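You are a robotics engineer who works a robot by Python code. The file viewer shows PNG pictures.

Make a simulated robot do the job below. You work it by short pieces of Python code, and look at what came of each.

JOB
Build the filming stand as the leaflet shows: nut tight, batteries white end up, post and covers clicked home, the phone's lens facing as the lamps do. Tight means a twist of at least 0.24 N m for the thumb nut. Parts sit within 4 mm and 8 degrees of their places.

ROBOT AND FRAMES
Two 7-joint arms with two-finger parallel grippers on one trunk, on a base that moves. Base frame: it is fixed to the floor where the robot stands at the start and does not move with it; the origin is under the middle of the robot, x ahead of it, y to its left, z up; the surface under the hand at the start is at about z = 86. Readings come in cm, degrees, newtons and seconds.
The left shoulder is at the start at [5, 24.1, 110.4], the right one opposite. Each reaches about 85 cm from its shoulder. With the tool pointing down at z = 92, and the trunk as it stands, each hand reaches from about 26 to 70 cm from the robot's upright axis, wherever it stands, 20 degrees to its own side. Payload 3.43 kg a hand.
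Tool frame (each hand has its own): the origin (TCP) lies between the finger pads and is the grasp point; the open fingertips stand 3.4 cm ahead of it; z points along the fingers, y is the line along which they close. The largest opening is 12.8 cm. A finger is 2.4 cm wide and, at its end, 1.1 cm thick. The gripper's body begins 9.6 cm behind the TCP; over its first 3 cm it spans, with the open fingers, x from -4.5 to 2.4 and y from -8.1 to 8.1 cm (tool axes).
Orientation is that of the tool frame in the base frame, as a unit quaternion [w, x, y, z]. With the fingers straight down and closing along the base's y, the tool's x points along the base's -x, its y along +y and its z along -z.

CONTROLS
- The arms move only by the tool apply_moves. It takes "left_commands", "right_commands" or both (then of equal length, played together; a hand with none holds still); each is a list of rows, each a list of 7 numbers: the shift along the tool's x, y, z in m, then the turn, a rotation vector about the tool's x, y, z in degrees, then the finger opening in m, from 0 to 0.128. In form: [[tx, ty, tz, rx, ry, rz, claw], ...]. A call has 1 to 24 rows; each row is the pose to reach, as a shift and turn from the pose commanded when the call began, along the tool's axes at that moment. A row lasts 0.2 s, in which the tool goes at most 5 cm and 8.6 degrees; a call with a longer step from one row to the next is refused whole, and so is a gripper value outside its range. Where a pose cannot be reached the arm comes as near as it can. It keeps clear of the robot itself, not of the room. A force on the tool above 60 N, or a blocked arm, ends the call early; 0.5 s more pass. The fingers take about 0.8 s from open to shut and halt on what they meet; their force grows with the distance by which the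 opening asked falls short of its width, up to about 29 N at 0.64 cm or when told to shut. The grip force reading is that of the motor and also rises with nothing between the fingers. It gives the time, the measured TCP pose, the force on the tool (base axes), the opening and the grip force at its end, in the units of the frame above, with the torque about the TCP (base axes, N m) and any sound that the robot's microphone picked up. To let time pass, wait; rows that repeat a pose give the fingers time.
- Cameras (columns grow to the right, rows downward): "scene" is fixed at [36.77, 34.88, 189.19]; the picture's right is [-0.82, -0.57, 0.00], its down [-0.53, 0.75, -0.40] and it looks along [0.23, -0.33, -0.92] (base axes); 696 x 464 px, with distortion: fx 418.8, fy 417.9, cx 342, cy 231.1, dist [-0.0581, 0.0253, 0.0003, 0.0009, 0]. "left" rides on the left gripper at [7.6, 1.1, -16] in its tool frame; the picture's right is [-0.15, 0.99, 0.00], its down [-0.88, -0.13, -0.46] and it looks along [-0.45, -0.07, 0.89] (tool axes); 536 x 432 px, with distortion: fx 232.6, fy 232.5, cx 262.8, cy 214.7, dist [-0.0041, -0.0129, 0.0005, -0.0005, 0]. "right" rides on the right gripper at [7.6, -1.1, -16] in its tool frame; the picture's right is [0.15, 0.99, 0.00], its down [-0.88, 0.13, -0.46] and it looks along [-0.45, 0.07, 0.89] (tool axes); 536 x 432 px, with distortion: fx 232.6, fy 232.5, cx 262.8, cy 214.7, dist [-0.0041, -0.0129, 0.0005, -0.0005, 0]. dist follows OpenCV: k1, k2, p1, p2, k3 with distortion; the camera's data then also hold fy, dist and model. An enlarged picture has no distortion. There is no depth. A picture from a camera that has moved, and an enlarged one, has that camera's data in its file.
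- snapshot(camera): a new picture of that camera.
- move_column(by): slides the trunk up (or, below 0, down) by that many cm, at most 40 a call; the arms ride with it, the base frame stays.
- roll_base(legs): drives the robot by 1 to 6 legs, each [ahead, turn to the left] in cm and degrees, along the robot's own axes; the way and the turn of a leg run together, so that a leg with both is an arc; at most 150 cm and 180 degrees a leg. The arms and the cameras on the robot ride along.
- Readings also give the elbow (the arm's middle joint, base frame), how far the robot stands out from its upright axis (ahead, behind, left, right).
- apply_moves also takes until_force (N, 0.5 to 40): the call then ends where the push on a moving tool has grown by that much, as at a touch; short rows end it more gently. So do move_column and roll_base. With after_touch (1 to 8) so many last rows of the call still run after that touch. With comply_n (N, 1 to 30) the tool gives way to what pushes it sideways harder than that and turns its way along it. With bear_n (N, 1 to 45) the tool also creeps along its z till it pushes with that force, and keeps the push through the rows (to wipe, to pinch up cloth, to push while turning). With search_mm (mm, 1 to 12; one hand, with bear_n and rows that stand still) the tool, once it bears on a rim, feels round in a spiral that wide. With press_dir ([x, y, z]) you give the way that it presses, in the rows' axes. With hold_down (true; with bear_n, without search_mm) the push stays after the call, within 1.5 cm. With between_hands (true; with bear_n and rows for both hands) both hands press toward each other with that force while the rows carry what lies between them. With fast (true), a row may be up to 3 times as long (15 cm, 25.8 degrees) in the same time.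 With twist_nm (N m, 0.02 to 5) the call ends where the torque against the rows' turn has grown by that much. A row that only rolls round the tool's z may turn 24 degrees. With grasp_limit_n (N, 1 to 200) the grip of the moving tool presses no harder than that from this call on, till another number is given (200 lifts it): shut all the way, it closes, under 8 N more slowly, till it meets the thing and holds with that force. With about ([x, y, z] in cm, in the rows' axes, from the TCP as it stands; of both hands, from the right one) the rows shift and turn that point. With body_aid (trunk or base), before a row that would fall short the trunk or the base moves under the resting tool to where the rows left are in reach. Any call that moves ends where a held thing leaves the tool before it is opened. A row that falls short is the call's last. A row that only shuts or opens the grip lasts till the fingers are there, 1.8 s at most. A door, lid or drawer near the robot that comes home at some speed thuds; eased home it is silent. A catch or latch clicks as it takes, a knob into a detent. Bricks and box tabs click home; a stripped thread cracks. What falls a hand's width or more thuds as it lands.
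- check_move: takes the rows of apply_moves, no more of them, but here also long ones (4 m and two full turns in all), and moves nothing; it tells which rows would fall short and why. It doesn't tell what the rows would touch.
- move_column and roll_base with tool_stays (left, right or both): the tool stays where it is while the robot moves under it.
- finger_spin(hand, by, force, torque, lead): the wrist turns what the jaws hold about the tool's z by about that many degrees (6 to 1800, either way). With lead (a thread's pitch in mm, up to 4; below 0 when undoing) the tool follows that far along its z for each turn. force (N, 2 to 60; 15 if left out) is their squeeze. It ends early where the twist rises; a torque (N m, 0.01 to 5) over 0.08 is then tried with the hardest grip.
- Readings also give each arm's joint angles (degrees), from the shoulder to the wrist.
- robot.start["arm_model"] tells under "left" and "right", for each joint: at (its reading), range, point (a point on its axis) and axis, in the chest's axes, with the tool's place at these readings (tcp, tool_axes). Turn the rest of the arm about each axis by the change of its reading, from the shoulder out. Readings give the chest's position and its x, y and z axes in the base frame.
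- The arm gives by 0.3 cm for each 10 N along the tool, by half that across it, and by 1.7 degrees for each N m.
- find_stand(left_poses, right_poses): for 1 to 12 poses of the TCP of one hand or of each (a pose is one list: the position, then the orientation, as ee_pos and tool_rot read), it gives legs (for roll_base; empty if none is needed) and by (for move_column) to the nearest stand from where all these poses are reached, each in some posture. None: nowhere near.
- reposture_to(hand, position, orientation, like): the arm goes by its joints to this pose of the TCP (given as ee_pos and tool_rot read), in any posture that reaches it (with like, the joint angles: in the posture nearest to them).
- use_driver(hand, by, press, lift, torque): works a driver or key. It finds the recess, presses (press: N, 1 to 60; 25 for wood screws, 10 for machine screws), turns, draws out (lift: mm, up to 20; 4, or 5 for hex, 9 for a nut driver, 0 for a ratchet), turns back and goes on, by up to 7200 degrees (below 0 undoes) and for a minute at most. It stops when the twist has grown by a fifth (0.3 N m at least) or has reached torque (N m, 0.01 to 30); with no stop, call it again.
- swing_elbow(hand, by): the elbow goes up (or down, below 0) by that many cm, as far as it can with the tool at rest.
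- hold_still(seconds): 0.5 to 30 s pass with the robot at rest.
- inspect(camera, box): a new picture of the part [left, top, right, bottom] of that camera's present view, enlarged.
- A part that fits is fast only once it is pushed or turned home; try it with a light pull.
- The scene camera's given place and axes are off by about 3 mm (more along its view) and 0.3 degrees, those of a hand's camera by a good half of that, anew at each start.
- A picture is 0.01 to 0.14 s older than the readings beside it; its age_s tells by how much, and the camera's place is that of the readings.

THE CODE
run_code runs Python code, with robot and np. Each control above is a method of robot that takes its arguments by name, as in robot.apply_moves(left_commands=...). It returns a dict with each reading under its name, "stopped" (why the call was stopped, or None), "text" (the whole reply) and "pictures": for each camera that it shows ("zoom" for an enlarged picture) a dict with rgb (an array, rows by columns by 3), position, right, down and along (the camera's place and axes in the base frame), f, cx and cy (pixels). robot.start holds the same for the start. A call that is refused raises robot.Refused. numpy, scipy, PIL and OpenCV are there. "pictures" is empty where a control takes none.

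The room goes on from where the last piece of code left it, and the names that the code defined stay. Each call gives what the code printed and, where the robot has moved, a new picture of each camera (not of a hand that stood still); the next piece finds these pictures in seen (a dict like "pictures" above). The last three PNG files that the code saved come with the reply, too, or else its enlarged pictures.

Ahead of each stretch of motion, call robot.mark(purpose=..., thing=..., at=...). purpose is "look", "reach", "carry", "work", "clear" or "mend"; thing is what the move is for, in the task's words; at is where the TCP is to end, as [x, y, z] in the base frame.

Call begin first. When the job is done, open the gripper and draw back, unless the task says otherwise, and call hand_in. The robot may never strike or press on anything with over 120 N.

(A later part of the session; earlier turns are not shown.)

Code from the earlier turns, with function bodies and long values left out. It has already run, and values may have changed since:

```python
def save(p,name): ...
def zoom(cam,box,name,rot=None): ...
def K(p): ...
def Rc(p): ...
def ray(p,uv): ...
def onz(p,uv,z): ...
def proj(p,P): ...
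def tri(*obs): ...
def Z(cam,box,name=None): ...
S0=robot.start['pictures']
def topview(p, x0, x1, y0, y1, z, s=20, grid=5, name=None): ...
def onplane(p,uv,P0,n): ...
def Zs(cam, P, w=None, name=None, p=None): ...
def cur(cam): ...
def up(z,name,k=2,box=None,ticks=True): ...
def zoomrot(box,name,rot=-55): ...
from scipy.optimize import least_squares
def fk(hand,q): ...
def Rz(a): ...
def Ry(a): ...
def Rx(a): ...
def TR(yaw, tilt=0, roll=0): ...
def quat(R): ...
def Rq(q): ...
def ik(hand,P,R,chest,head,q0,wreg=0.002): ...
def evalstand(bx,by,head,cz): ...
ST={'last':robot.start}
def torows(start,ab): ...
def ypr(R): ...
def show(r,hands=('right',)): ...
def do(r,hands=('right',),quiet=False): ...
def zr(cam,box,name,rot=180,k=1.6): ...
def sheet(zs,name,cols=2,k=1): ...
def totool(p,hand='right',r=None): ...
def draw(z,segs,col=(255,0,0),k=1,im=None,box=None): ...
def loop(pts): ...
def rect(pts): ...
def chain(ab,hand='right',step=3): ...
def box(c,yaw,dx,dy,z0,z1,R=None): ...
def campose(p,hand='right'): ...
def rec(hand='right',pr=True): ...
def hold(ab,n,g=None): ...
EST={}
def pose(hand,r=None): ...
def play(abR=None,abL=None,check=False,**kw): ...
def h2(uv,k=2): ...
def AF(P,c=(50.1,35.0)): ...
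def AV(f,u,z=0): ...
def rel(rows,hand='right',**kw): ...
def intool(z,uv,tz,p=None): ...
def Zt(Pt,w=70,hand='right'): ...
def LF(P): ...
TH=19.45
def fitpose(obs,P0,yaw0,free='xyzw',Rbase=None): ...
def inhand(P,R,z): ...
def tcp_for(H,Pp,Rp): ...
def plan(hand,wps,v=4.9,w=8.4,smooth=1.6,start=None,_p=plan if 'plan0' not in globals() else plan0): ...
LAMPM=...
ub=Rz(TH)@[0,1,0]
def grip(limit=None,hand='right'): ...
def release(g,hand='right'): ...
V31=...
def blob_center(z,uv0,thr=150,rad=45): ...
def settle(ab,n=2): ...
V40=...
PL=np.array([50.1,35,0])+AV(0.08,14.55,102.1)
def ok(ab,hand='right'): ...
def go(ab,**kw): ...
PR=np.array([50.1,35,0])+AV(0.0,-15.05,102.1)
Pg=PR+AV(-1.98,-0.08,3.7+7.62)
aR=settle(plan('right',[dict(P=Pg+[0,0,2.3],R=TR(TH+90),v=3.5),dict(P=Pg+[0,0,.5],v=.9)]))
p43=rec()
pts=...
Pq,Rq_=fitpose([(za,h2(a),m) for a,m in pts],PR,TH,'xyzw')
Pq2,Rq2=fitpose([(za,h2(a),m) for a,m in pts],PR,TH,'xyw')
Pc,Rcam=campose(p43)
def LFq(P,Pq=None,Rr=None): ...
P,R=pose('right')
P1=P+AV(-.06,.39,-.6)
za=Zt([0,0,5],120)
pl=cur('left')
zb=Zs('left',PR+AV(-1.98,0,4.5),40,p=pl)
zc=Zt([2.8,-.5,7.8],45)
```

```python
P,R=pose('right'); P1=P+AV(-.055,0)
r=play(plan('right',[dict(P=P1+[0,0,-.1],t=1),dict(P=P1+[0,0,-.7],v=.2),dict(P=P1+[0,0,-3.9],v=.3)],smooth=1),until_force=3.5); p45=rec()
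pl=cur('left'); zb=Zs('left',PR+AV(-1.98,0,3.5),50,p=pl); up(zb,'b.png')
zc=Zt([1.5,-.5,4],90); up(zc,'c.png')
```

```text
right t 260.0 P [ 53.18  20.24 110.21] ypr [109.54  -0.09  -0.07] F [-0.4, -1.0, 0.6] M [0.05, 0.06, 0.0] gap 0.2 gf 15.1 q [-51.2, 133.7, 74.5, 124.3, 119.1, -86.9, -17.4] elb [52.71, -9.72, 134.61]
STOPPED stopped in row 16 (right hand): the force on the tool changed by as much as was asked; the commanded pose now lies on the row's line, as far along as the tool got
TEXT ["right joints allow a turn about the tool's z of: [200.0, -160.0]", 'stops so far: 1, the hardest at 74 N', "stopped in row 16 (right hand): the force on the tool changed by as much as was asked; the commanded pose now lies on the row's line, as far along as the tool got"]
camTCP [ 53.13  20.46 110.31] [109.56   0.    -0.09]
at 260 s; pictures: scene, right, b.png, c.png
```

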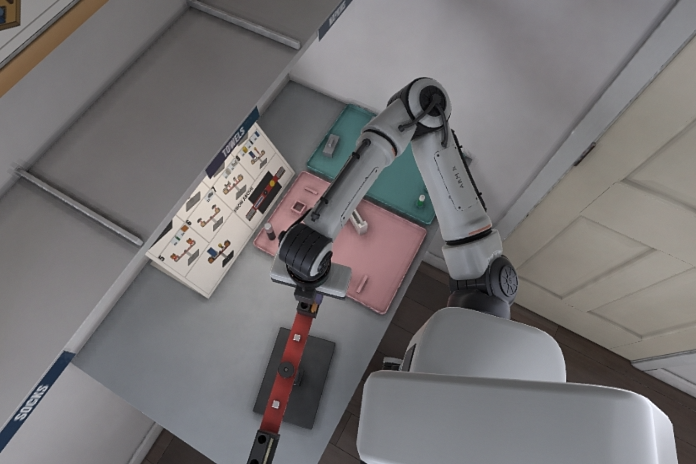

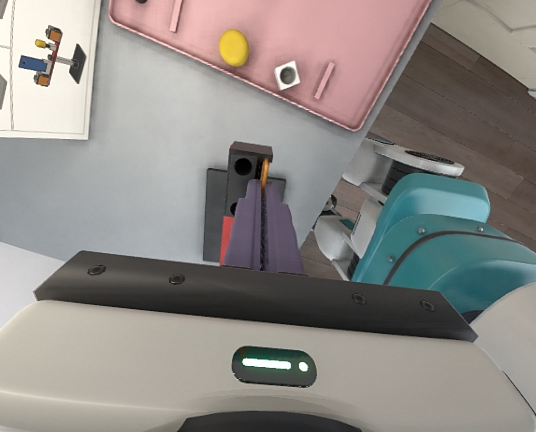

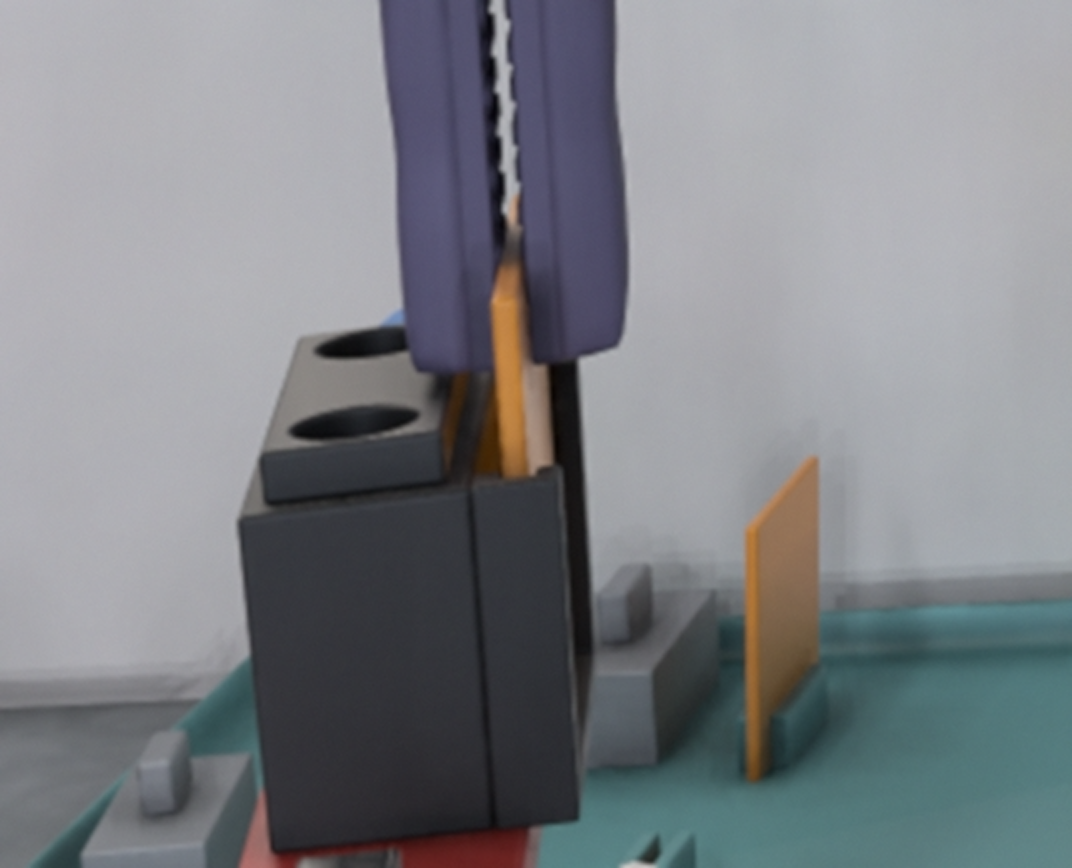

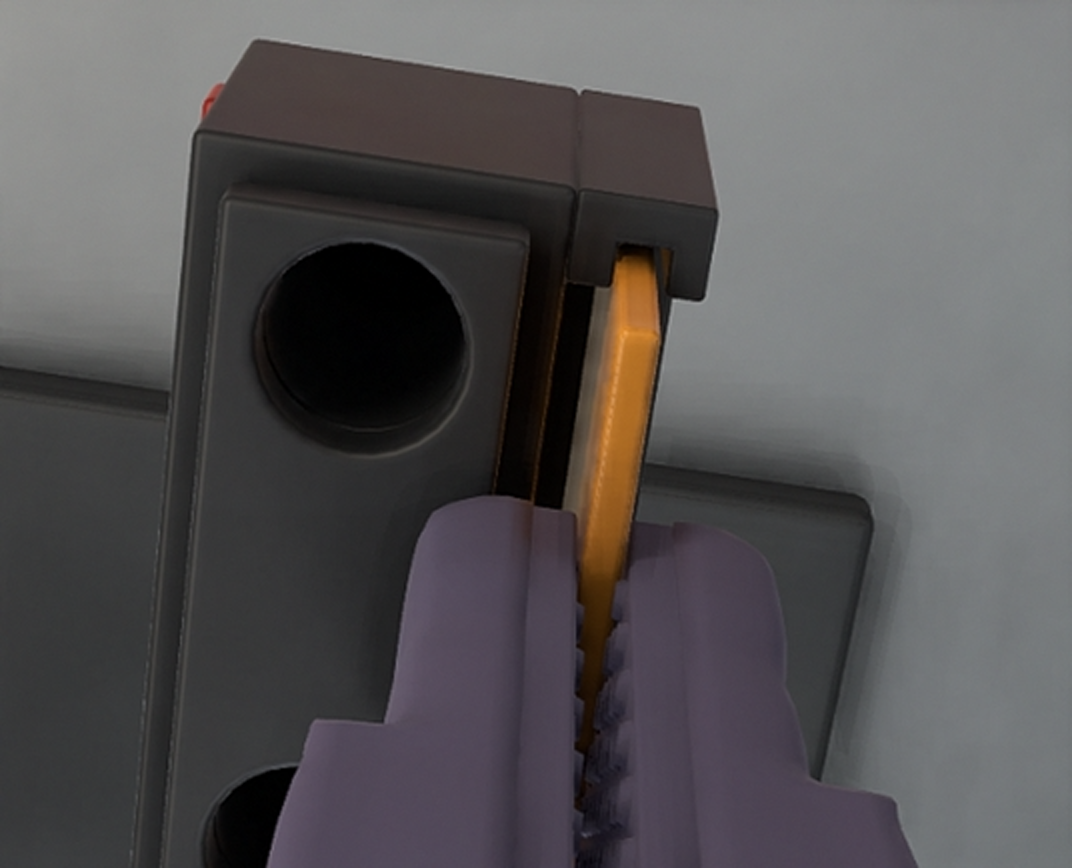

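```python
robot.mark(purpose='clear',thing='filter',at=[53.15,20.3,114])
r=release(1.6); rec()
BT=[tri((V31['b1'],(101,203)),(V40['b1'],(452,104))),tri((V31['b1'],(391,194)),(V40['b1'],(296,374))),tri((V31['b2'],(148,191)),(V40['b2'],(370,171))),tri((V31['b2'],(438,184)),(V40['b2'],(246,383)))]
print(BT)
P,R=pose('right')
def seq(wps_list):
    ab=[]; st=pose('right')
    for wps in wps_list:
        a=plan('right',wps,start=st); ab+=a; st=a[-1][:2]
    return ab
for i in (3,2,1):
    B=BT[i][0]
    w1=[dict(P=P+[0,0,3.5],v=2.5),dict(P=[54,0,112],R=TR(70)),dict(P=[B[0]+1,B[1]+4,103],R=TR(25)),dict(P=[B[0],B[1],98],R=TR(15)),dict(P=[B[0],B[1],93.9],v=1.5)]
    w2=[dict(P=[B[0],B[1],97]),dict(P=[53,-3,103]),dict(P=[55,12,115]),dict(P=PL+[0,0,13])]
    ab=seq([w1,w2]); print(i,len(ab),ok(ab))
```

```text
right t 260.5 P [ 53.26  20.35 110.27] ypr [109.47  -0.09  -0.07] F [0.3, 0.0, 0.4] M [-0.01, 0.06, -0.01] gap 1.6 gf 0.1 q [-51.2, 133.8, 74.5, 124.1, 119.1, -86.9, -17.5] elb [52.64, -9.78, 134.4]
TEXT ["right joints allow a turn about the tool's z of: [200.0, -160.0]", 'stops so far: 1, the hardest at 74 N']
camTCP [ 53.29  20.53 110.3 ] [109.56   0.05   0.06]
[(array([ 50.94, -37.15,  91.26]), [0.14, 0.14]), (array([ 50.36, -31.59,  91.29]), [0.17, 0.17]), (array([ 49.76, -26.  ,  91.15]), [0.16, 0.16]), (array([ 49.22, -20.41,  91.17]), [0.14, 0.14])]
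CHECK right hand would fall short: row 21, 22, 23, 24 (row 21: joint 2 at its end (1 is at the shoulder); short by 2.5 cm and 0.0 degrees; another posture of the arm reaches the last pose; with body_aid the robot looks for a place from which the rows are in reach)
3 36 False
CHECK right hand would fall short: row 6, 7, 8, 21, 22, 23, 24 (row 6: joint 1, 6 at its end (1 is at the shoulder); short by 3.2 cm and 6.0 degrees; another posture of the arm reaches the last pose; with body_aid the robot looks for a place from which the rows are in reach)
2 37 False
CHECK right hand would fall short: row 6, 7, 8, 9, 21, 22, 23, 24 (row 6: joint 1, 6 at its end (1 is at the shoulder); short by 7.6 cm and 13.0 degrees; another posture of the arm reaches the last pose; with body_aid the robot looks for a place from which the rows are in reach)
1 38 False
at 261 s; pictures: scene, right
```

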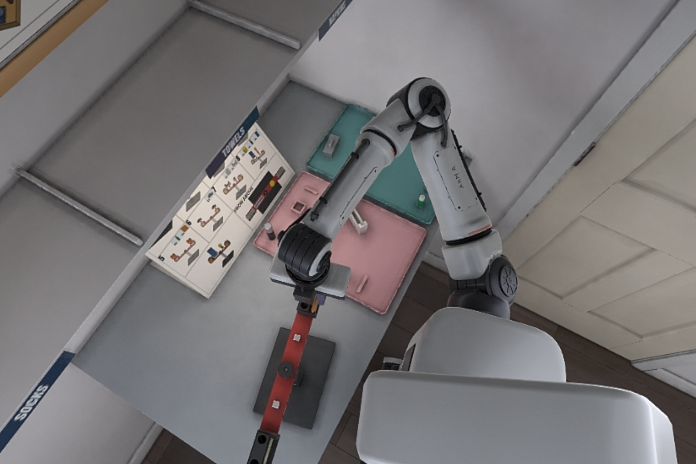

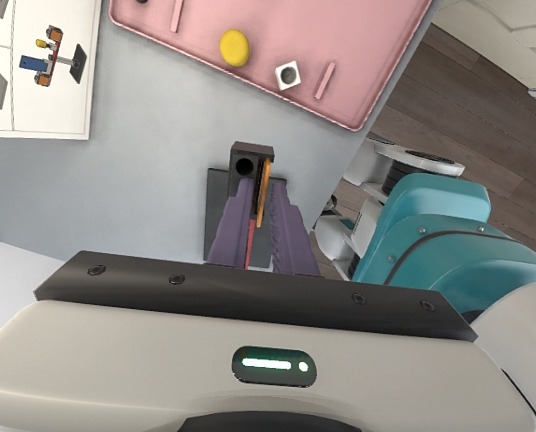

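```python
def jpath(q0,q1,n=11,hand='right'):
    r=ST['last']; ch=np.array(r['chest position']); Rb=Rz(r['robot x, y, heading'][2])
    for t in np.linspace(0,1,n):
        p,Rr,pts=fk(hand,(1-t)*np.array(q0)+t*np.array(q1)); pts=pts@Rb.T+ch
        print(round(t,1),(Rb@p+ch).round(1),ypr(Rb@Rr).round(0),'elb',pts[3].round(0),'wr',pts[5].round(0))
r=ST['last']; ch=r['chest position']; hd=r['robot x, y, heading'][2]
a1=plan('right',[dict(P=P+[0,0,3.5],v=2.5),dict(P=[55,-2,110],R=TR(65))])
q=r['right_joint angles']
for Pp,Rr,g in a1: e,q,pts=ik('right',Pp,Rr,ch,hd,q)
print(e,q.round(0),pts[3].round(0)); qB=q
e,qA,pts=ik('right',[49.6,-19.5,100],TR(15),ch,hd,[110,125,-105,125,90,-100,0]); print(e,qA.round(0),pts[3].round(0))
jpath(qB,qA)
```

```text
3.572442825211689e-05 [ -41.   88.   71.  129.  109. -114.   -5.] [ 40. -25. 121.]
0.00014621750512556271 [ 110.  128.  -93.  125.   87. -108.    0.] [ 21. -25. 115.]
0.0 [ 55.  -2. 110.] [65. -0.  0.] elb [ 40. -25. 121.] wr [ 55.  -2. 134.]
0.1 [ 56.2  -1.8 110.4] [65. -3. -3.] elb [ 41. -24. 123.] wr [ 55.  -0. 134.]
0.2 [ 57.2  -2.7 111.1] [64. -6. -7.] elb [ 41. -24. 125.] wr [ 56.   1. 134.]
0.3 [ 57.9  -4.7 112. ] [ 60.  -8. -12.] elb [ 40. -24. 127.] wr [ 56.   1. 135.]
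0.4 [ 58.1  -7.6 112.9] [ 54. -10. -16.] elb [ 38. -24. 129.] wr [ 55.  -1. 135.]
0.5 [ 57.5 -11.1 113.5] [ 46. -10. -19.] elb [ 35. -25. 129.] wr [ 55.  -3. 136.]
0.6 [ 56.2 -14.9 113.4] [ 38.  -9. -20.] elb [ 32. -25. 129.] wr [ 54.  -6. 135.]
0.7 [ 54.3 -18.3 112. ] [ 31.  -7. -19.] elb [ 28. -26. 127.] wr [ 53. -10. 134.]
0.8 [ 52.1 -20.6 109.2] [ 24.  -5. -15.] elb [ 25. -26. 124.] wr [ 51. -14. 132.]
0.9 [ 50.4 -21.2 105. ] [18. -2. -8.] elb [ 23. -26. 120.] wr [ 50. -18. 128.]
1.0 [ 49.6 -19.5 100. ] [15.  0.  0.] elb [ 21. -25. 115.] wr [ 50. -20. 124.]
at 261 s; pictures: none, as the robot has not moved
```

```python
a1=plan('right',[dict(P=P+[0,0,3.5],v=2.5),dict(P=[55,-2,110],R=TR(65),g=2.8)])
robot.mark(purpose='reach',thing='battery',at=[49.22,-20.45,93.7])
r=go(a1); rec()
jpath(r['right_joint angles'],qA,6)
```

```text
right t 262.8 P [ 55.11  -2.57 109.81] ypr [65.09 -0.03  0.16] F [0.0, -0.1, 0.6] M [-0.05, 0.02, 0.01] gap 2.72 gf 0.0 q [-34.6, 87.6, 64.9, 128.1, 108.4, -114.6, -6.1] elb [39.51, -24.78, 120.41]
TEXT ["right joints allow a turn about the tool's z of: [170.0, -160.0]", 'stops so far: 1, the hardest at 74 N']
camTCP [ 55.21  -2.38 109.96] [65.03  0.13  0.17]
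0.0 [ 55.2  -2.3 109.9] [65.  0.  0.] elb [ 40. -25. 120.] wr [ 55.  -2. 133.]
0.2 [ 57.2  -3.3 111.1] [63. -6. -7.] elb [ 41. -24. 124.] wr [ 56.   0. 134.]
0.4 [ 57.9  -8.1 112.8] [ 53. -10. -15.] elb [ 37. -24. 128.] wr [ 55.  -1. 135.]
0.6 [ 56.  -15.2 112.9] [ 38.  -9. -19.] elb [ 31. -25. 128.] wr [ 54.  -7. 135.]
0.8 [ 52.1 -20.6 108.7] [ 24.  -4. -14.] elb [ 25. -26. 124.] wr [ 51. -15. 132.]
1.0 [ 49.5 -19.5  99.8] [15.  0.  0.] elb [ 21. -25. 114.] wr [ 50. -20. 123.]
at 263 s; pictures: scene, right
```

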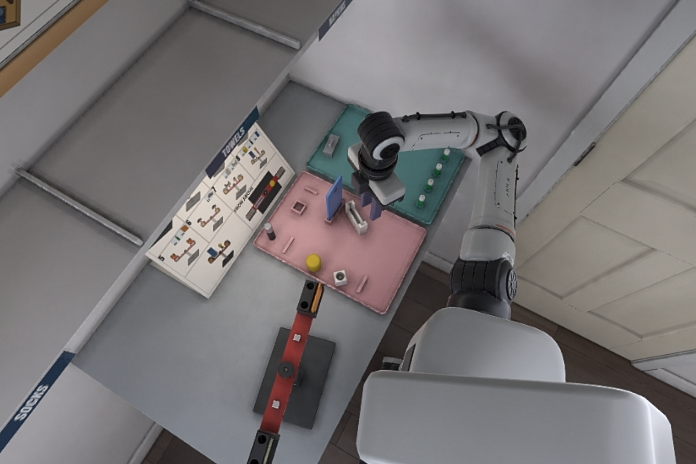

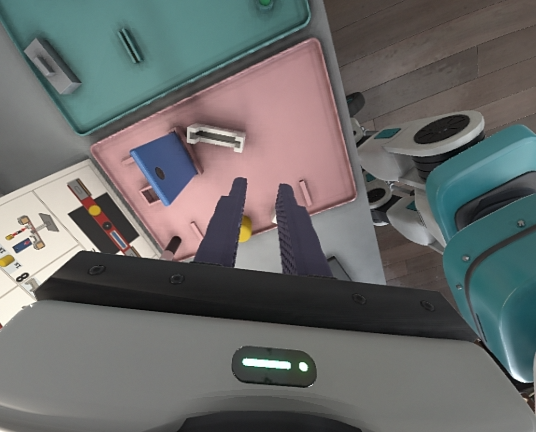

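```python
r=do(robot.reposture_to(hand='right',position=[49.25,-20.45,100],orientation=quat(TR(15)),like=[float(x) for x in qA])); EST.pop('right',None); rec()
assert r['right_joint angles'][0]>60
r=go(settle(plan('right',[dict(P=[49.22,-20.45,96],R=TR(15),v=1.5)]),1)); p46=rec()
za=Zs('right',[49.22,-20.45,90],70,p=p46); up(za,'a.png')
pl=cur('left'); zb=Zs('left',[49.22,-20.45,90],40,p=pl); up(zb,'b.png')
zc=Zs('scene',PR+AV(-1,0,4),60,p=S0['scene']); save(zc,'c.png')
```

```text
right t 268.1 P [ 49.25 -20.61  99.96] ypr [15.17  0.24  0.08] F [-0.2, -0.3, -0.6] M [0.03, -0.02, -0.02] gap 2.72 gf 0.0 q [104.0, 128.8, -90.0, 123.5, 88.8, -103.8, -2.0] elb [20.26, -25.09, 116.37]
TEXT ['stops so far: 1, the hardest at 74 N']
camTCP [ 49.3  -20.54  99.93] [15.26  0.26  0.04]
right t 269.4 P [ 49.05 -20.33  95.95] ypr [14.7  -0.1   0.13] F [-0.2, -0.3, 0.6] M [0.01, 0.04, -0.04] gap 2.72 gf 0.1 q [98.9, 129.9, -95.8, 123.9, 85.9, -94.0, -1.9] elb [19.42, -25.15, 117.75]
TEXT ["right joints allow a turn about the tool's z of: [170.0, -170.0]", 'stops so far: 1, the hardest at 74 N']
camTCP [ 49.21 -20.59  96.03] [14.7   0.03  0.02]
at 269 s; pictures: scene, right, a.png, b.png, c.png
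```

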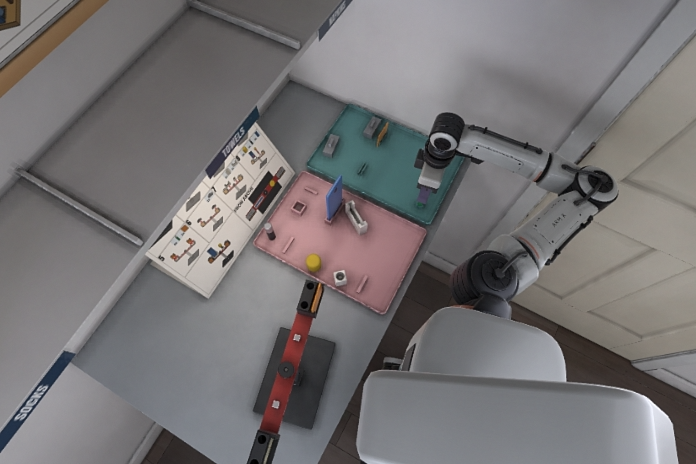

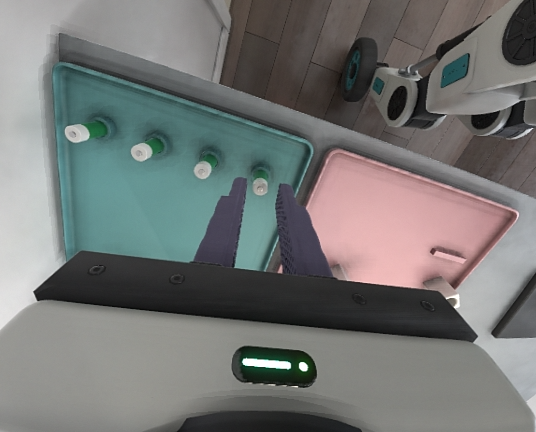

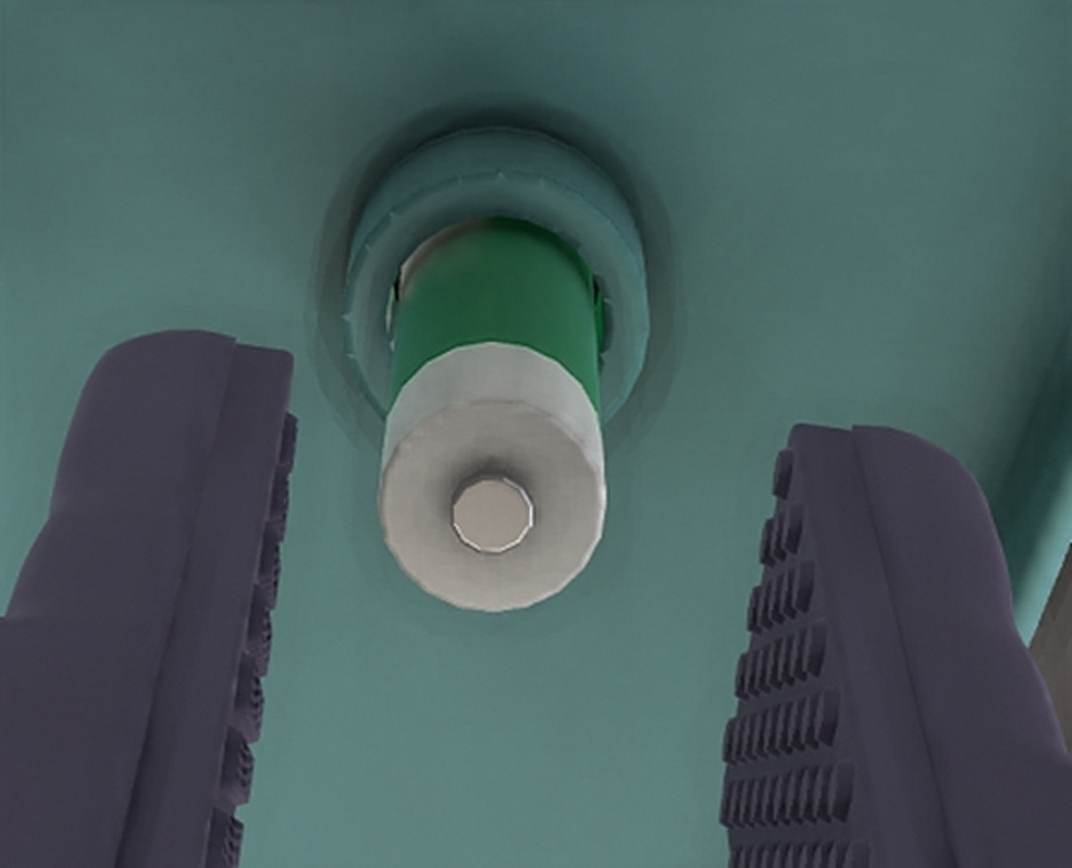

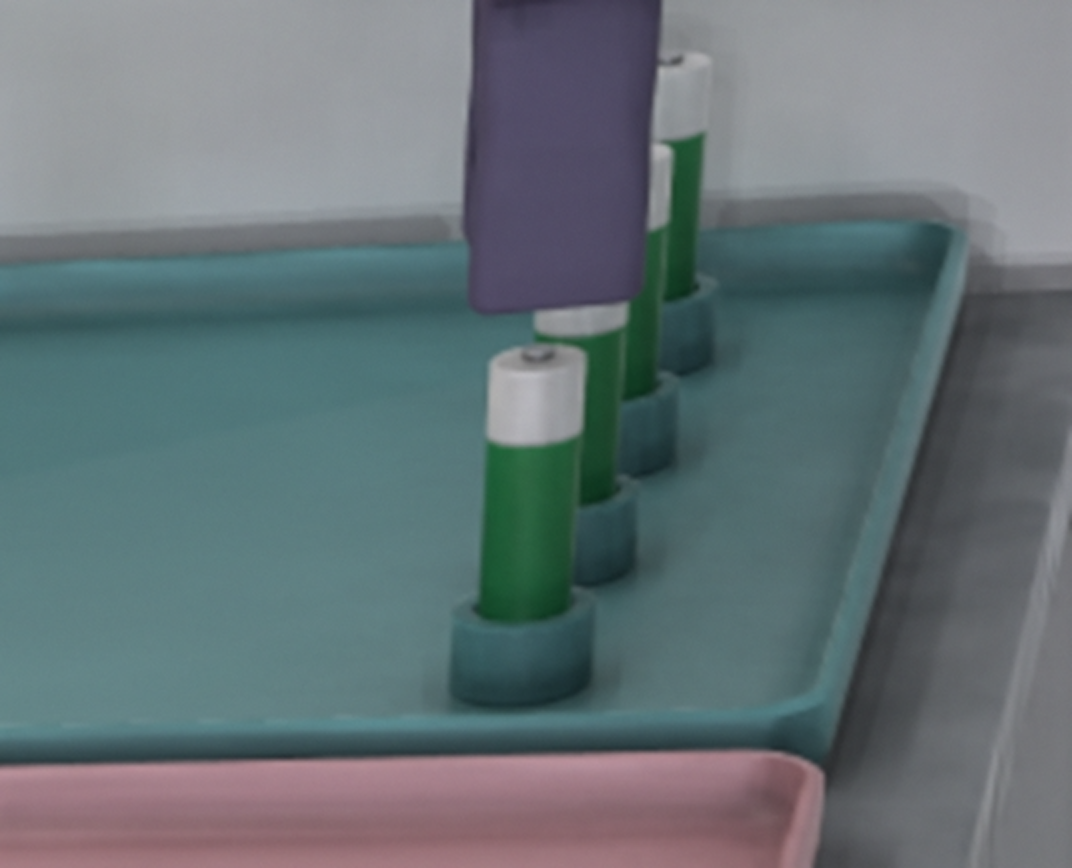

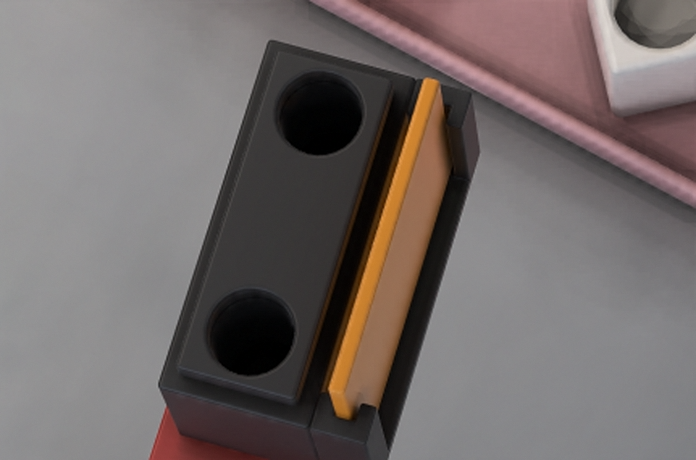

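```python
print('nub',tri((za,h2((492,514))),(zb,h2((538,352)))))
for zt in (91.3,91.45): print(onz(za,h2((493,507)),zt).round(2),np.linalg.norm(onz(za,h2((380,500)),zt)-onz(za,h2((606,512)),zt)).round(3))
print('holder',onz(za,h2((497,318)),87.6).round(2),tri((za,h2((497,318))),(zb,h2((523,604)))))
```

```text
nub (array([ 49.45, -20.65,  91.11]), [0.01, 0.01])
[ 49.35 -20.69  91.3 ] 1.399
[ 49.29 -20.71  91.45] 1.389
holder [ 49.32 -20.7   87.6 ] (array([ 49.42, -20.67,  87.34]), [0.02, 0.02])
at 269 s; pictures: none, as the robot has not moved
```

```python
G=[49.35,-20.69]
r=play(plan('right',[dict(P=[*G,93.7],R=TR(15),g=2.4,v=.9)],smooth=1))
r=grip(14); p47=rec()
za=Zt([0,0,3.5],70); up(za,'a.png')
```

```text
right t 271.2 P [ 49.31 -20.49  93.76] ypr [14.71 -0.2   0.26] F [-0.7, -0.5, -0.2] M [0.01, -0.01, -0.01] gap 2.83 gf 0.0 q [98.8, 129.8, -99.9, 123.3, 83.7, -90.5, -2.0] elb [19.59, -25.1, 117.21]
TEXT ["right joints allow a turn about the tool's z of: [170.0, -170.0]", 'stops so far: 1, the hardest at 74 N']
right t 272.3 P [ 49.31 -20.49  93.75] ypr [14.71 -0.21  0.14] F [-0.6, 0.4, -0.7] M [-0.03, 0.02, 0.01] gap 1.3 gf 12.5 q [98.8, 129.8, -99.9, 123.3, 83.7, -90.5, -2.0] elb [19.59, -25.1, 117.21]
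TEXT ["right joints allow a turn about the tool's z of: [170.0, -170.0]", 'stops so far: 1, the hardest at 74 N']
camTCP [ 49.19 -20.53  93.7 ] [14.62 -0.01  0.16]
at 272 s; pictures: scene, right, a.png
```

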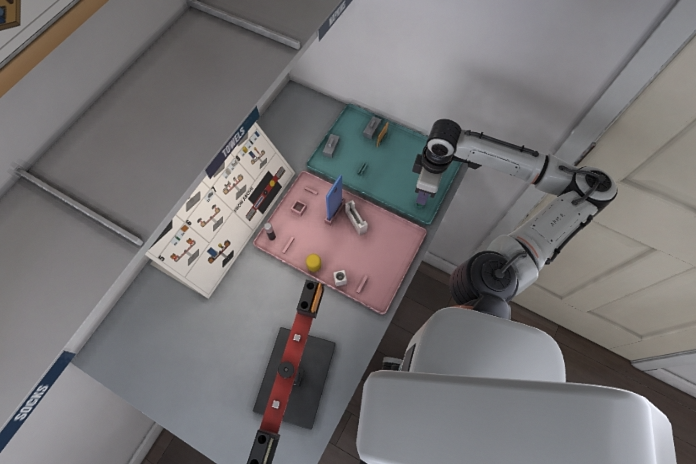

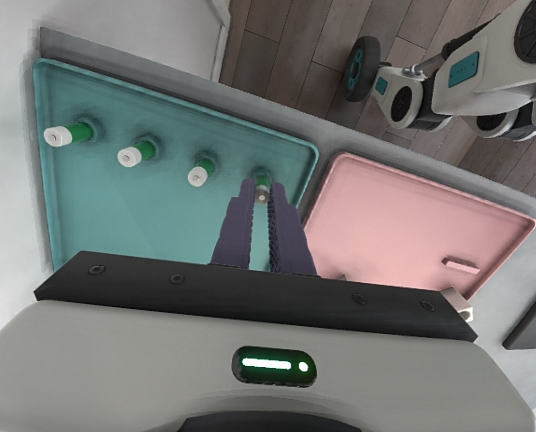

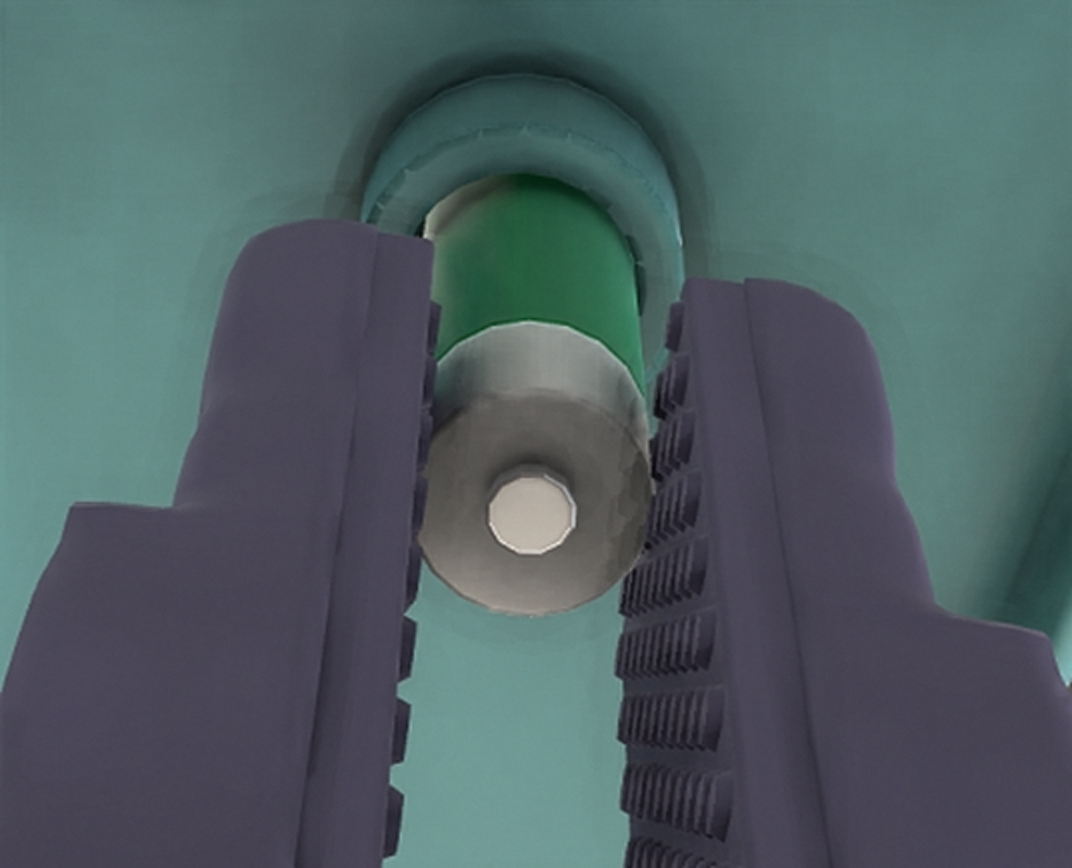

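```python
print(pose('right'))
```

```text
(array([ 49.18606377, -20.5283582 ,  93.70173049]), array([[-0.96686516, -0.25528038, -0.0019214 ],
       [-0.25528366,  0.96686469,  0.00170934],
       [ 0.00142137,  0.0021432 , -0.99999669]]))
at 272 s; pictures: none, as the robot has not moved
```

```python
print(LAMPM, PL, PR, TH)
save(cur('scene'),'a.png'); save(cur('right'),'b.png'); save(cur('left'),'c.png')
```

```text
[(-1.1, -3, 4.3), (-1.1, 3, 4.3), (1.1, 3, 4.3), (1.1, -3, 4.3), (-1.4, -3.3, 3.7), (-1.4, 3.3, 3.7), (1.4, -3.3, 3.7), (1.4, 3.3, 3.7), (-2.43, -3.3, 3.7), (-2.43, 3.3, 3.7), (-2.43, -3.3, 0), (-2.43, 3.3, 0), (0, -2.07, 4.3), (0, 2.07, 4.3)] [ 45.33051561  48.74630564 102.1       ] [ 55.11141104  20.80886687 102.1       ] 19.45
at 272 s; pictures: a.png, b.png, c.png
```

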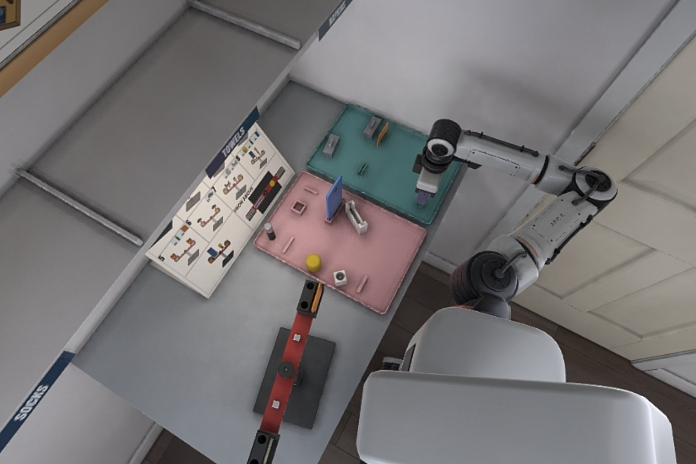

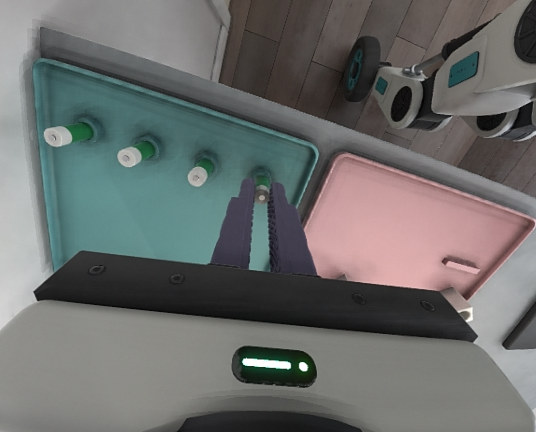

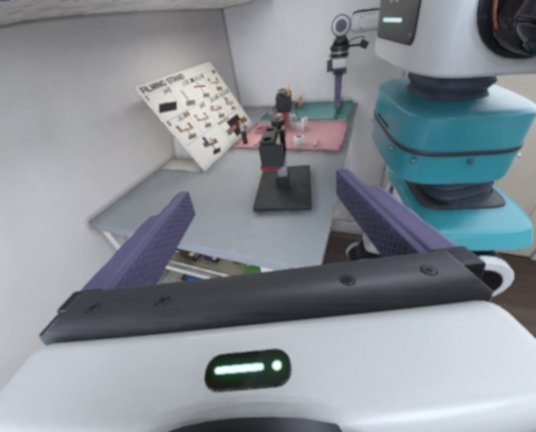

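```python
P0,R0c=pose('right')
hR1=PR+AV(0,2.07,4.3); hR2=PR+AV(0,-2.07,4.3)
print(hR1,hR2)
Rb_=TR(TH)
Ph=hR1+[0,0,7.3+0.7]
wps=[dict(P=P0+[0,0,2.5],v=2.0),dict(P=[50.2,-15,101],R=TR(16)),dict(P=[52.5,-1,104],R=TR(18)),dict(P=[55.3,12,115.2],R=Rb_),dict(P=Ph+[0.3,-1,1.3]),dict(P=Ph+[0,0,0.8],v=2),dict(P=Ph,v=0.8)]
ab=settle(plan('right',wps),2)
print(len(ab)); chain(ab,step=2)
ab2=seq([wps,[dict(P=Ph+[0,0,3]),dict(P=PL+[0,0,14])]])
print(ok(ab),ok(ab2))
for P,R,g in ab: print(P.round(1),AF(P))
```

```text
[ 54.42213391  22.76073701 106.4       ] [ 55.80068817  18.85699674 106.4       ]
17
[ 49.2 -20.5  94.3] 0.0 [ 99. 131. -99. 123.  84. -91.  -3.] elb [ 19. -25. 117.] wr [ 49. -21. 118.]
[ 49.8 -17.4  98.8] 0.0 [ 99. 127. -91. 128.  90. -99.   4.] elb [ 21. -25. 118.] wr [ 50. -17. 122.]
[ 51.2  -9.1 102.3] 0.0 [ 101.  115.  -85.  136.   97. -103.   24.] elb [ 28. -26. 119.] wr [ 51.  -9. 126.]
[ 52.7  -0.3 105. ] 0.0 [ 103.   96.  -82.  138.  105. -104.   45.] elb [ 38. -25. 121.] wr [ 53.  -0. 129.]
[ 54.2   6.9 110.8] 0.0 [ 109.   75.  -79.  131.  114. -108.   60.] elb [ 47. -20. 124.] wr [ 54.   7. 134.]
[ 55.1  14.6 115.2] 0.0 [ 114.   57.  -79.  121.  118. -109.   70.] elb [ 53. -14. 128.] wr [ 55.  15. 139.]
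[ 54.6  22.1 115.3] 0.0 [ 113.   42.  -81.  115.  117. -104.   77.] elb [ 56.  -7. 131.] wr [ 55.  22. 139.]
[ 54.4  22.8 114.4] 0.0 [ 113.   42.  -81.  116.  116. -103.   78.] elb [ 56.  -6. 130.] wr [ 54.  23. 138.]
[ 54.4  22.8 114.4] 0.0 [ 113.   42.  -81.  116.  116. -103.   78.] elb [ 56.  -6. 130.] wr [ 54.  23. 138.]
[ 54.4  22.8 114.4] 0.0 [ 113.   42.  -81.  116.  116. -103.   78.] elb [ 56.  -6. 130.] wr [ 54.  23. 138.]
True True
[ 49.2 -20.5  94.3] [-19.35 -52.06  94.31]
[ 49.3 -20.   96.1] [-19.06 -51.55  96.14]
[ 49.8 -17.4  98.8] [-17.79 -49.34  98.85]
[ 50.4 -13.5 101.1] [-15.84 -45.86 101.1 ]
[ 51.2  -9.1 102.3] [-13.66 -41.9  102.27]
[ 51.9  -4.5 103.3] [-11.43 -37.86 103.26]
[ 52.7  -0.3 105. ] [ -9.33 -34.15 104.95]
[ 53.4   3.3 107.7] [ -7.4  -30.96 107.74]
[ 54.2   6.9 110.8] [ -5.51 -27.89 110.78]
[ 54.9  10.5 113.7] [ -3.65 -24.74 113.67]
[ 55.1  14.6 115.2] [ -2.06 -20.9  115.24]
[ 54.9  19.2 115.5] [ -0.78 -16.52 115.53]
[ 54.6  22.1 115.3] [ -0.08 -13.62 115.27]
[ 54.4  22.8 114.6] [ -0.   -12.98 114.64]
[ 54.4  22.8 114.4] [ -0.   -12.98 114.4 ]
[ 54.4  22.8 114.4] [ -0.   -12.98 114.4 ]
[ 54.4  22.8 114.4] [ -0.   -12.98 114.4 ]
at 272 s; pictures: scene
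```

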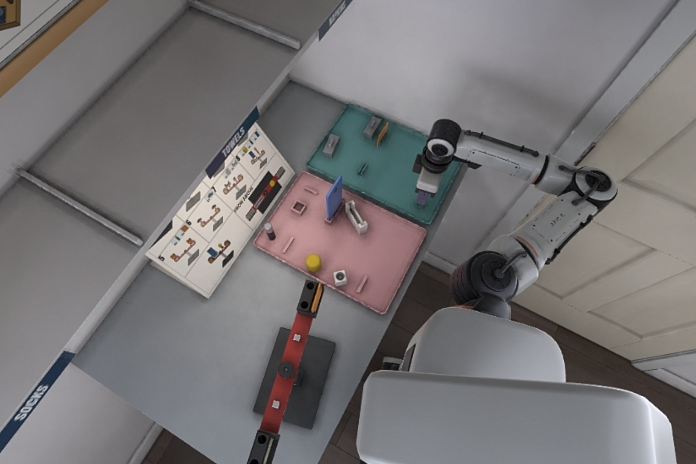

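```python
def Wp(f,u,z): return np.array([50.1,35,0])+AV(f,u,z)
wps=[dict(P=P0+[0,0,3.6],v=2.0),dict(P=[50.2,-15,101],R=TR(16)),dict(P=[53,-1,104],R=TR(18)),dict(P=Wp(-0.8,-23.5,116),R=Rb_),dict(P=Ph+[0,0,1.6]),dict(P=Ph+[0,0,0.8],v=2),dict(P=Ph,v=0.8)]
ab=settle(plan('right',wps),2)
print([tuple(AF(a[0]).round(1)) for a in ab])
robot.mark(purpose='carry',thing='battery',at=[float(x) for x in Ph])
r=go(ab)
p=rec()
z=Zt([0,0,6],70); up(z,'a.png'); zB=z
zl=Zs('left',hR1+[0,0,1],60); up(zl,'b.png')
```

```text
[(np.float64(-19.4), np.float64(-52.1), np.float64(94.3)), (np.float64(-19.3), np.float64(-52.0), np.float64(95.9)), (np.float64(-18.6), np.float64(-50.8), np.float64(98.0)), (np.float64(-16.9), np.float64(-47.8), np.float64(100.2)), (np.float64(-14.7), np.float64(-44.1), np.float64(101.7)), (np.float64(-12.4), np.float64(-40.2), np.float64(102.7)), (np.float64(-10.1), np.float64(-36.4), np.float64(103.8)), (np.float64(-7.9), np.float64(-33.1), np.float64(105.9)), (np.float64(-5.8), np.float64(-30.3), np.float64(108.9)), (np.float64(-3.7), np.float64(-27.4), np.float64(111.9)), (np.float64(-1.7), np.float64(-24.5), np.float64(114.6)), (np.float64(-0.6), np.float64(-20.6), np.float64(115.9)), (np.float64(-0.2), np.float64(-16.1), np.float64(116.0)), (np.float64(-0.0), np.float64(-13.4), np.float64(115.4)), (np.float64(-0.0), np.float64(-13.0), np.float64(114.6)), (np.float64(-0.0), np.float64(-13.0), np.float64(114.4)), (np.float64(-0.0), np.float64(-13.0), np.float64(114.4)), (np.float64(-0.0), np.float64(-13.0), np.float64(114.4))]
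right t 276.0 P [ 54.51  22.94 114.36] ypr [19.58 -0.13 -0.09] F [0.8, -1.4, -0.2] M [-0.03, 0.0, 0.0] gap 1.29 gf 13.1 q [116.6, 40.8, -86.2, 114.6, 117.5, -100.4, 76.2] elb [55.44, -6.06, 131.75]
TEXT ["right joints allow a turn about the tool's z of: [130.0, -250.0]", 'stops so far: 1, the hardest at 74 N']
camTCP [ 54.59  23.02 114.27] [19.46  0.01 -0.18]
at 276 s; pictures: scene, right, a.png, b.png
```

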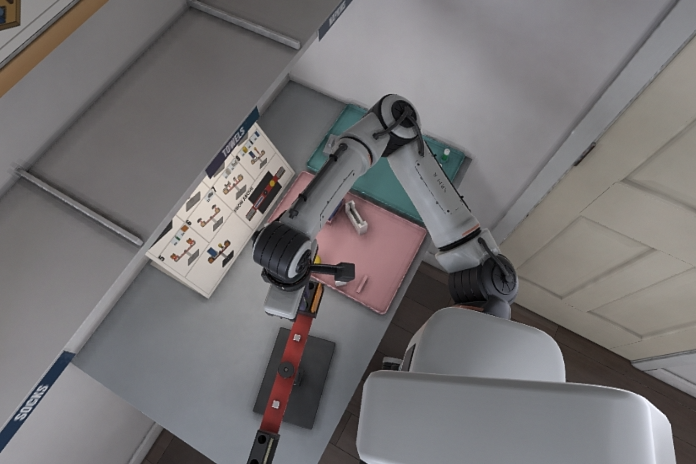

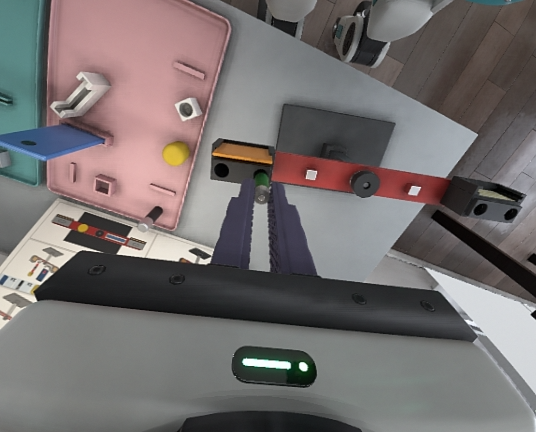

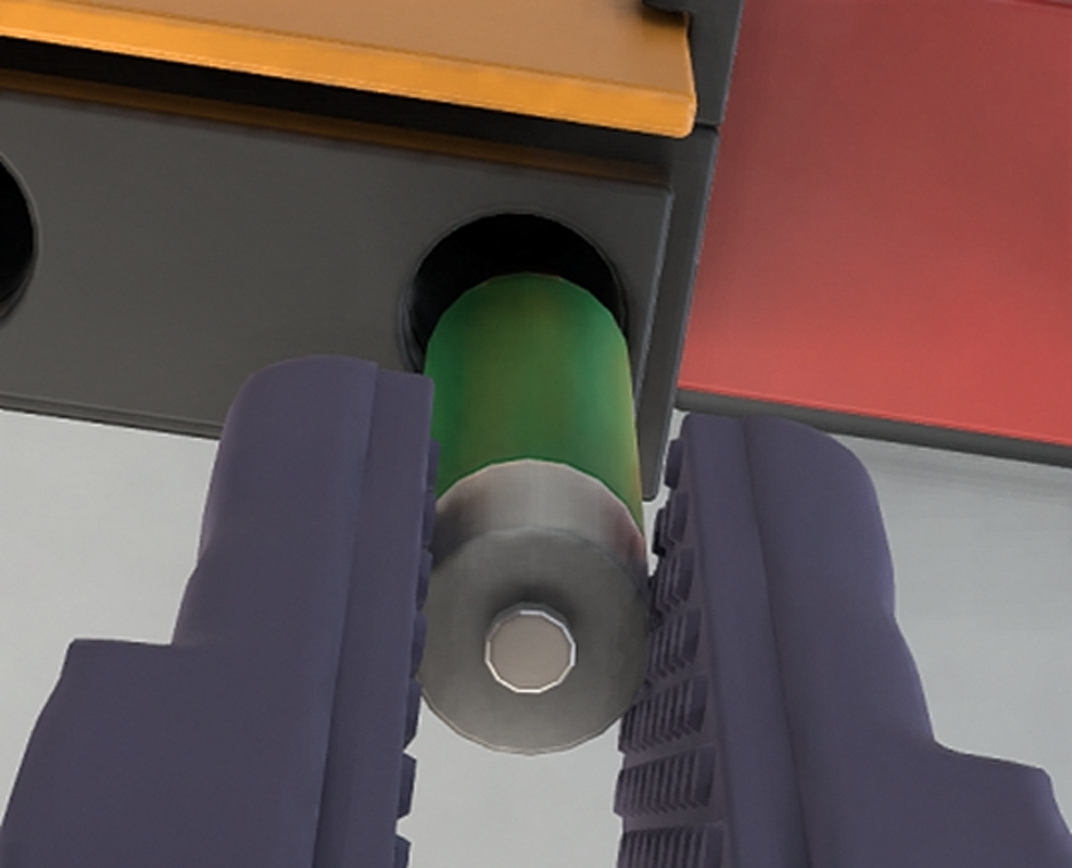

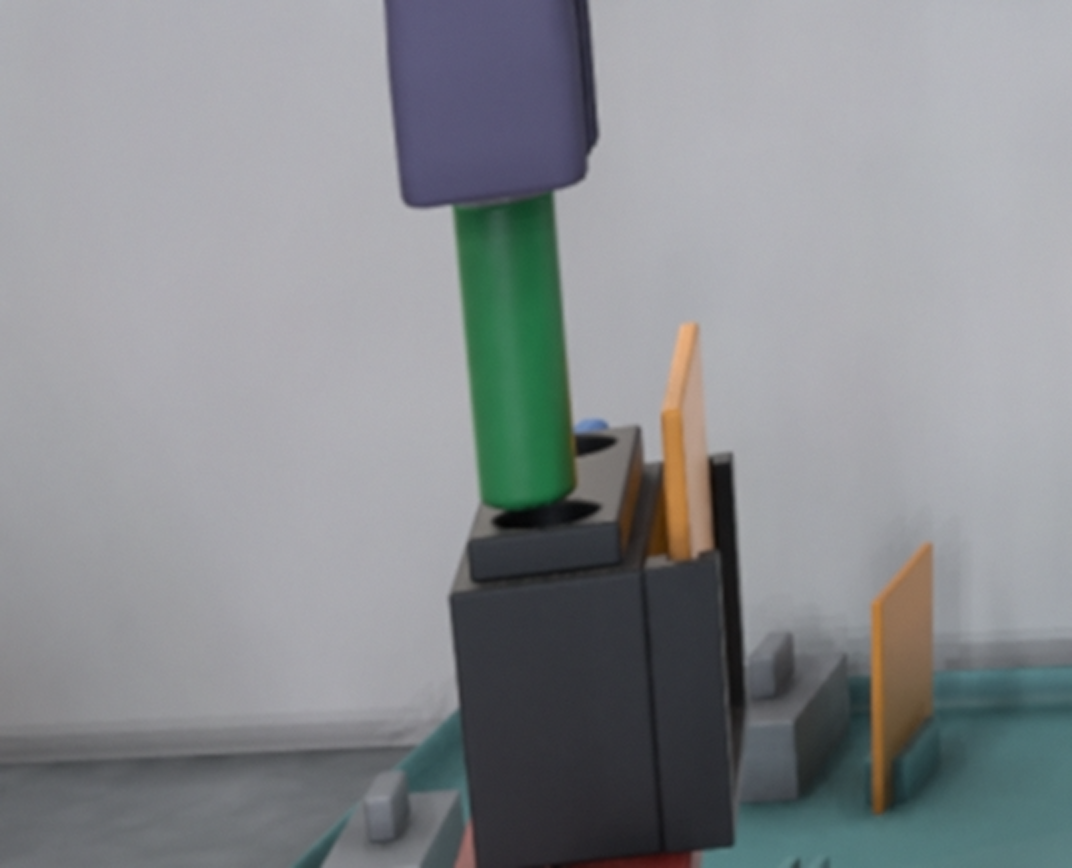

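```python
def circ(z,uvs,zz,r=None):
    pts=np.array([onz(z,h2(u),zz)[:2] for u in uvs])
    def f(x): return np.linalg.norm(pts-x[:2],axis=1)-(r if r else x[2])
    o=least_squares(f,np.r_[pts.mean(0),0.7]); return np.r_[o.x[:2],zz],(r or round(o.x[2],3)),np.abs(o.fun).max().round(3)
hc=circ(zB,[(401,315),(410,365),(425,252),(470,216),(520,207),(575,220),(612,258),(628,310)],106.4); print(hc,AF(hc[0]))
hc2=circ(zB,[(412,300),(440,243),(480,218),(520,212),(570,224),(605,258),(622,310)],106.3); print(hc2,AF(hc2[0]))
Pc,Rcam=campose(zB)
for zz in (106.7,106.85,107.0):
    bc=circ(zB,[(427,350),(445,308),(480,282),(525,272),(570,283),(605,308),(626,345)],zz); print(zz,bc,AF(bc[0]))
tc=circ(zB,[(420,690),(450,728),(530,752),(610,725),(648,650),(620,565),(530,528),(450,555)],Pc[2]-2.4); print(tc,AF(tc[0]),AF(Pc))
ub=AV(0,1,0)
print('left: hole',AF(onplane(zl,h2((547,515)),hR1,ub)),'bat',AF(onplane(zl,h2((529,492)),hR1,ub)),AF(onplane(zl,h2((503,205)),hR1,ub)))
```

```text
(array([ 54.49495568,  22.81045485, 106.4       ]), np.float64(0.8), np.float64(0.019)) [  0.09 -12.96 106.4 ]
(array([ 54.48877742,  22.81736319, 106.3       ]), np.float64(0.738), np.float64(0.009)) [  0.08 -12.95 106.3 ]
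106.7 (array([ 54.70791455,  23.01001505, 106.7       ]), np.float64(0.711), np.float64(0.009)) [  0.35 -12.84 106.7 ]
106.85 (array([ 54.66321445,  22.98797673, 106.85      ]), np.float64(0.707), np.float64(0.009)) [  0.3  -12.85 106.85]
107.0 (array([ 54.61851436,  22.96593842, 107.        ]), np.float64(0.702), np.float64(0.009)) [  0.25 -12.85 107.  ]
(array([ 54.56261575,  22.99626178, 111.86812664]), np.float64(0.682), np.float64(0.009)) [  0.21 -12.8  111.87] [  0.24 -12.79 114.27]
left: hole [  0.04 -12.98 106.42] bat [  0.27 -12.98 106.75] [  0.29 -12.98 110.37]
at 276 s; pictures: none, as the robot has not moved
```

```python
d=AV(-0.2,-0.08,-0.2)
r=rel([(d,0),(d,0),(d,0)])
p=rec()
z=Zt([0,0,6],70); up(z,'a.png'); zB=z
zl=Zs('left',hR1+[0,0,1],60); up(zl,'b.png')
```

```text
right t 276.8 P [ 54.16  22.86 114.16] ypr [19.45 -0.04 -0.23] F [0.0, 0.8, -0.1] M [0.0, 0.0, 0.01] gap 1.29 gf 12.9 q [116.4, 41.2, -86.2, 115.4, 117.5, -100.2, 76.6] elb [55.75, -6.69, 131.52]
TEXT ["right joints allow a turn about the tool's z of: [130.0, -250.0]", 'stops so far: 1, the hardest at 74 N']
camTCP [ 54.34  22.86 114.16] [19.46  0.03 -0.02]
at 277 s; pictures: scene, a.png, b.png
```

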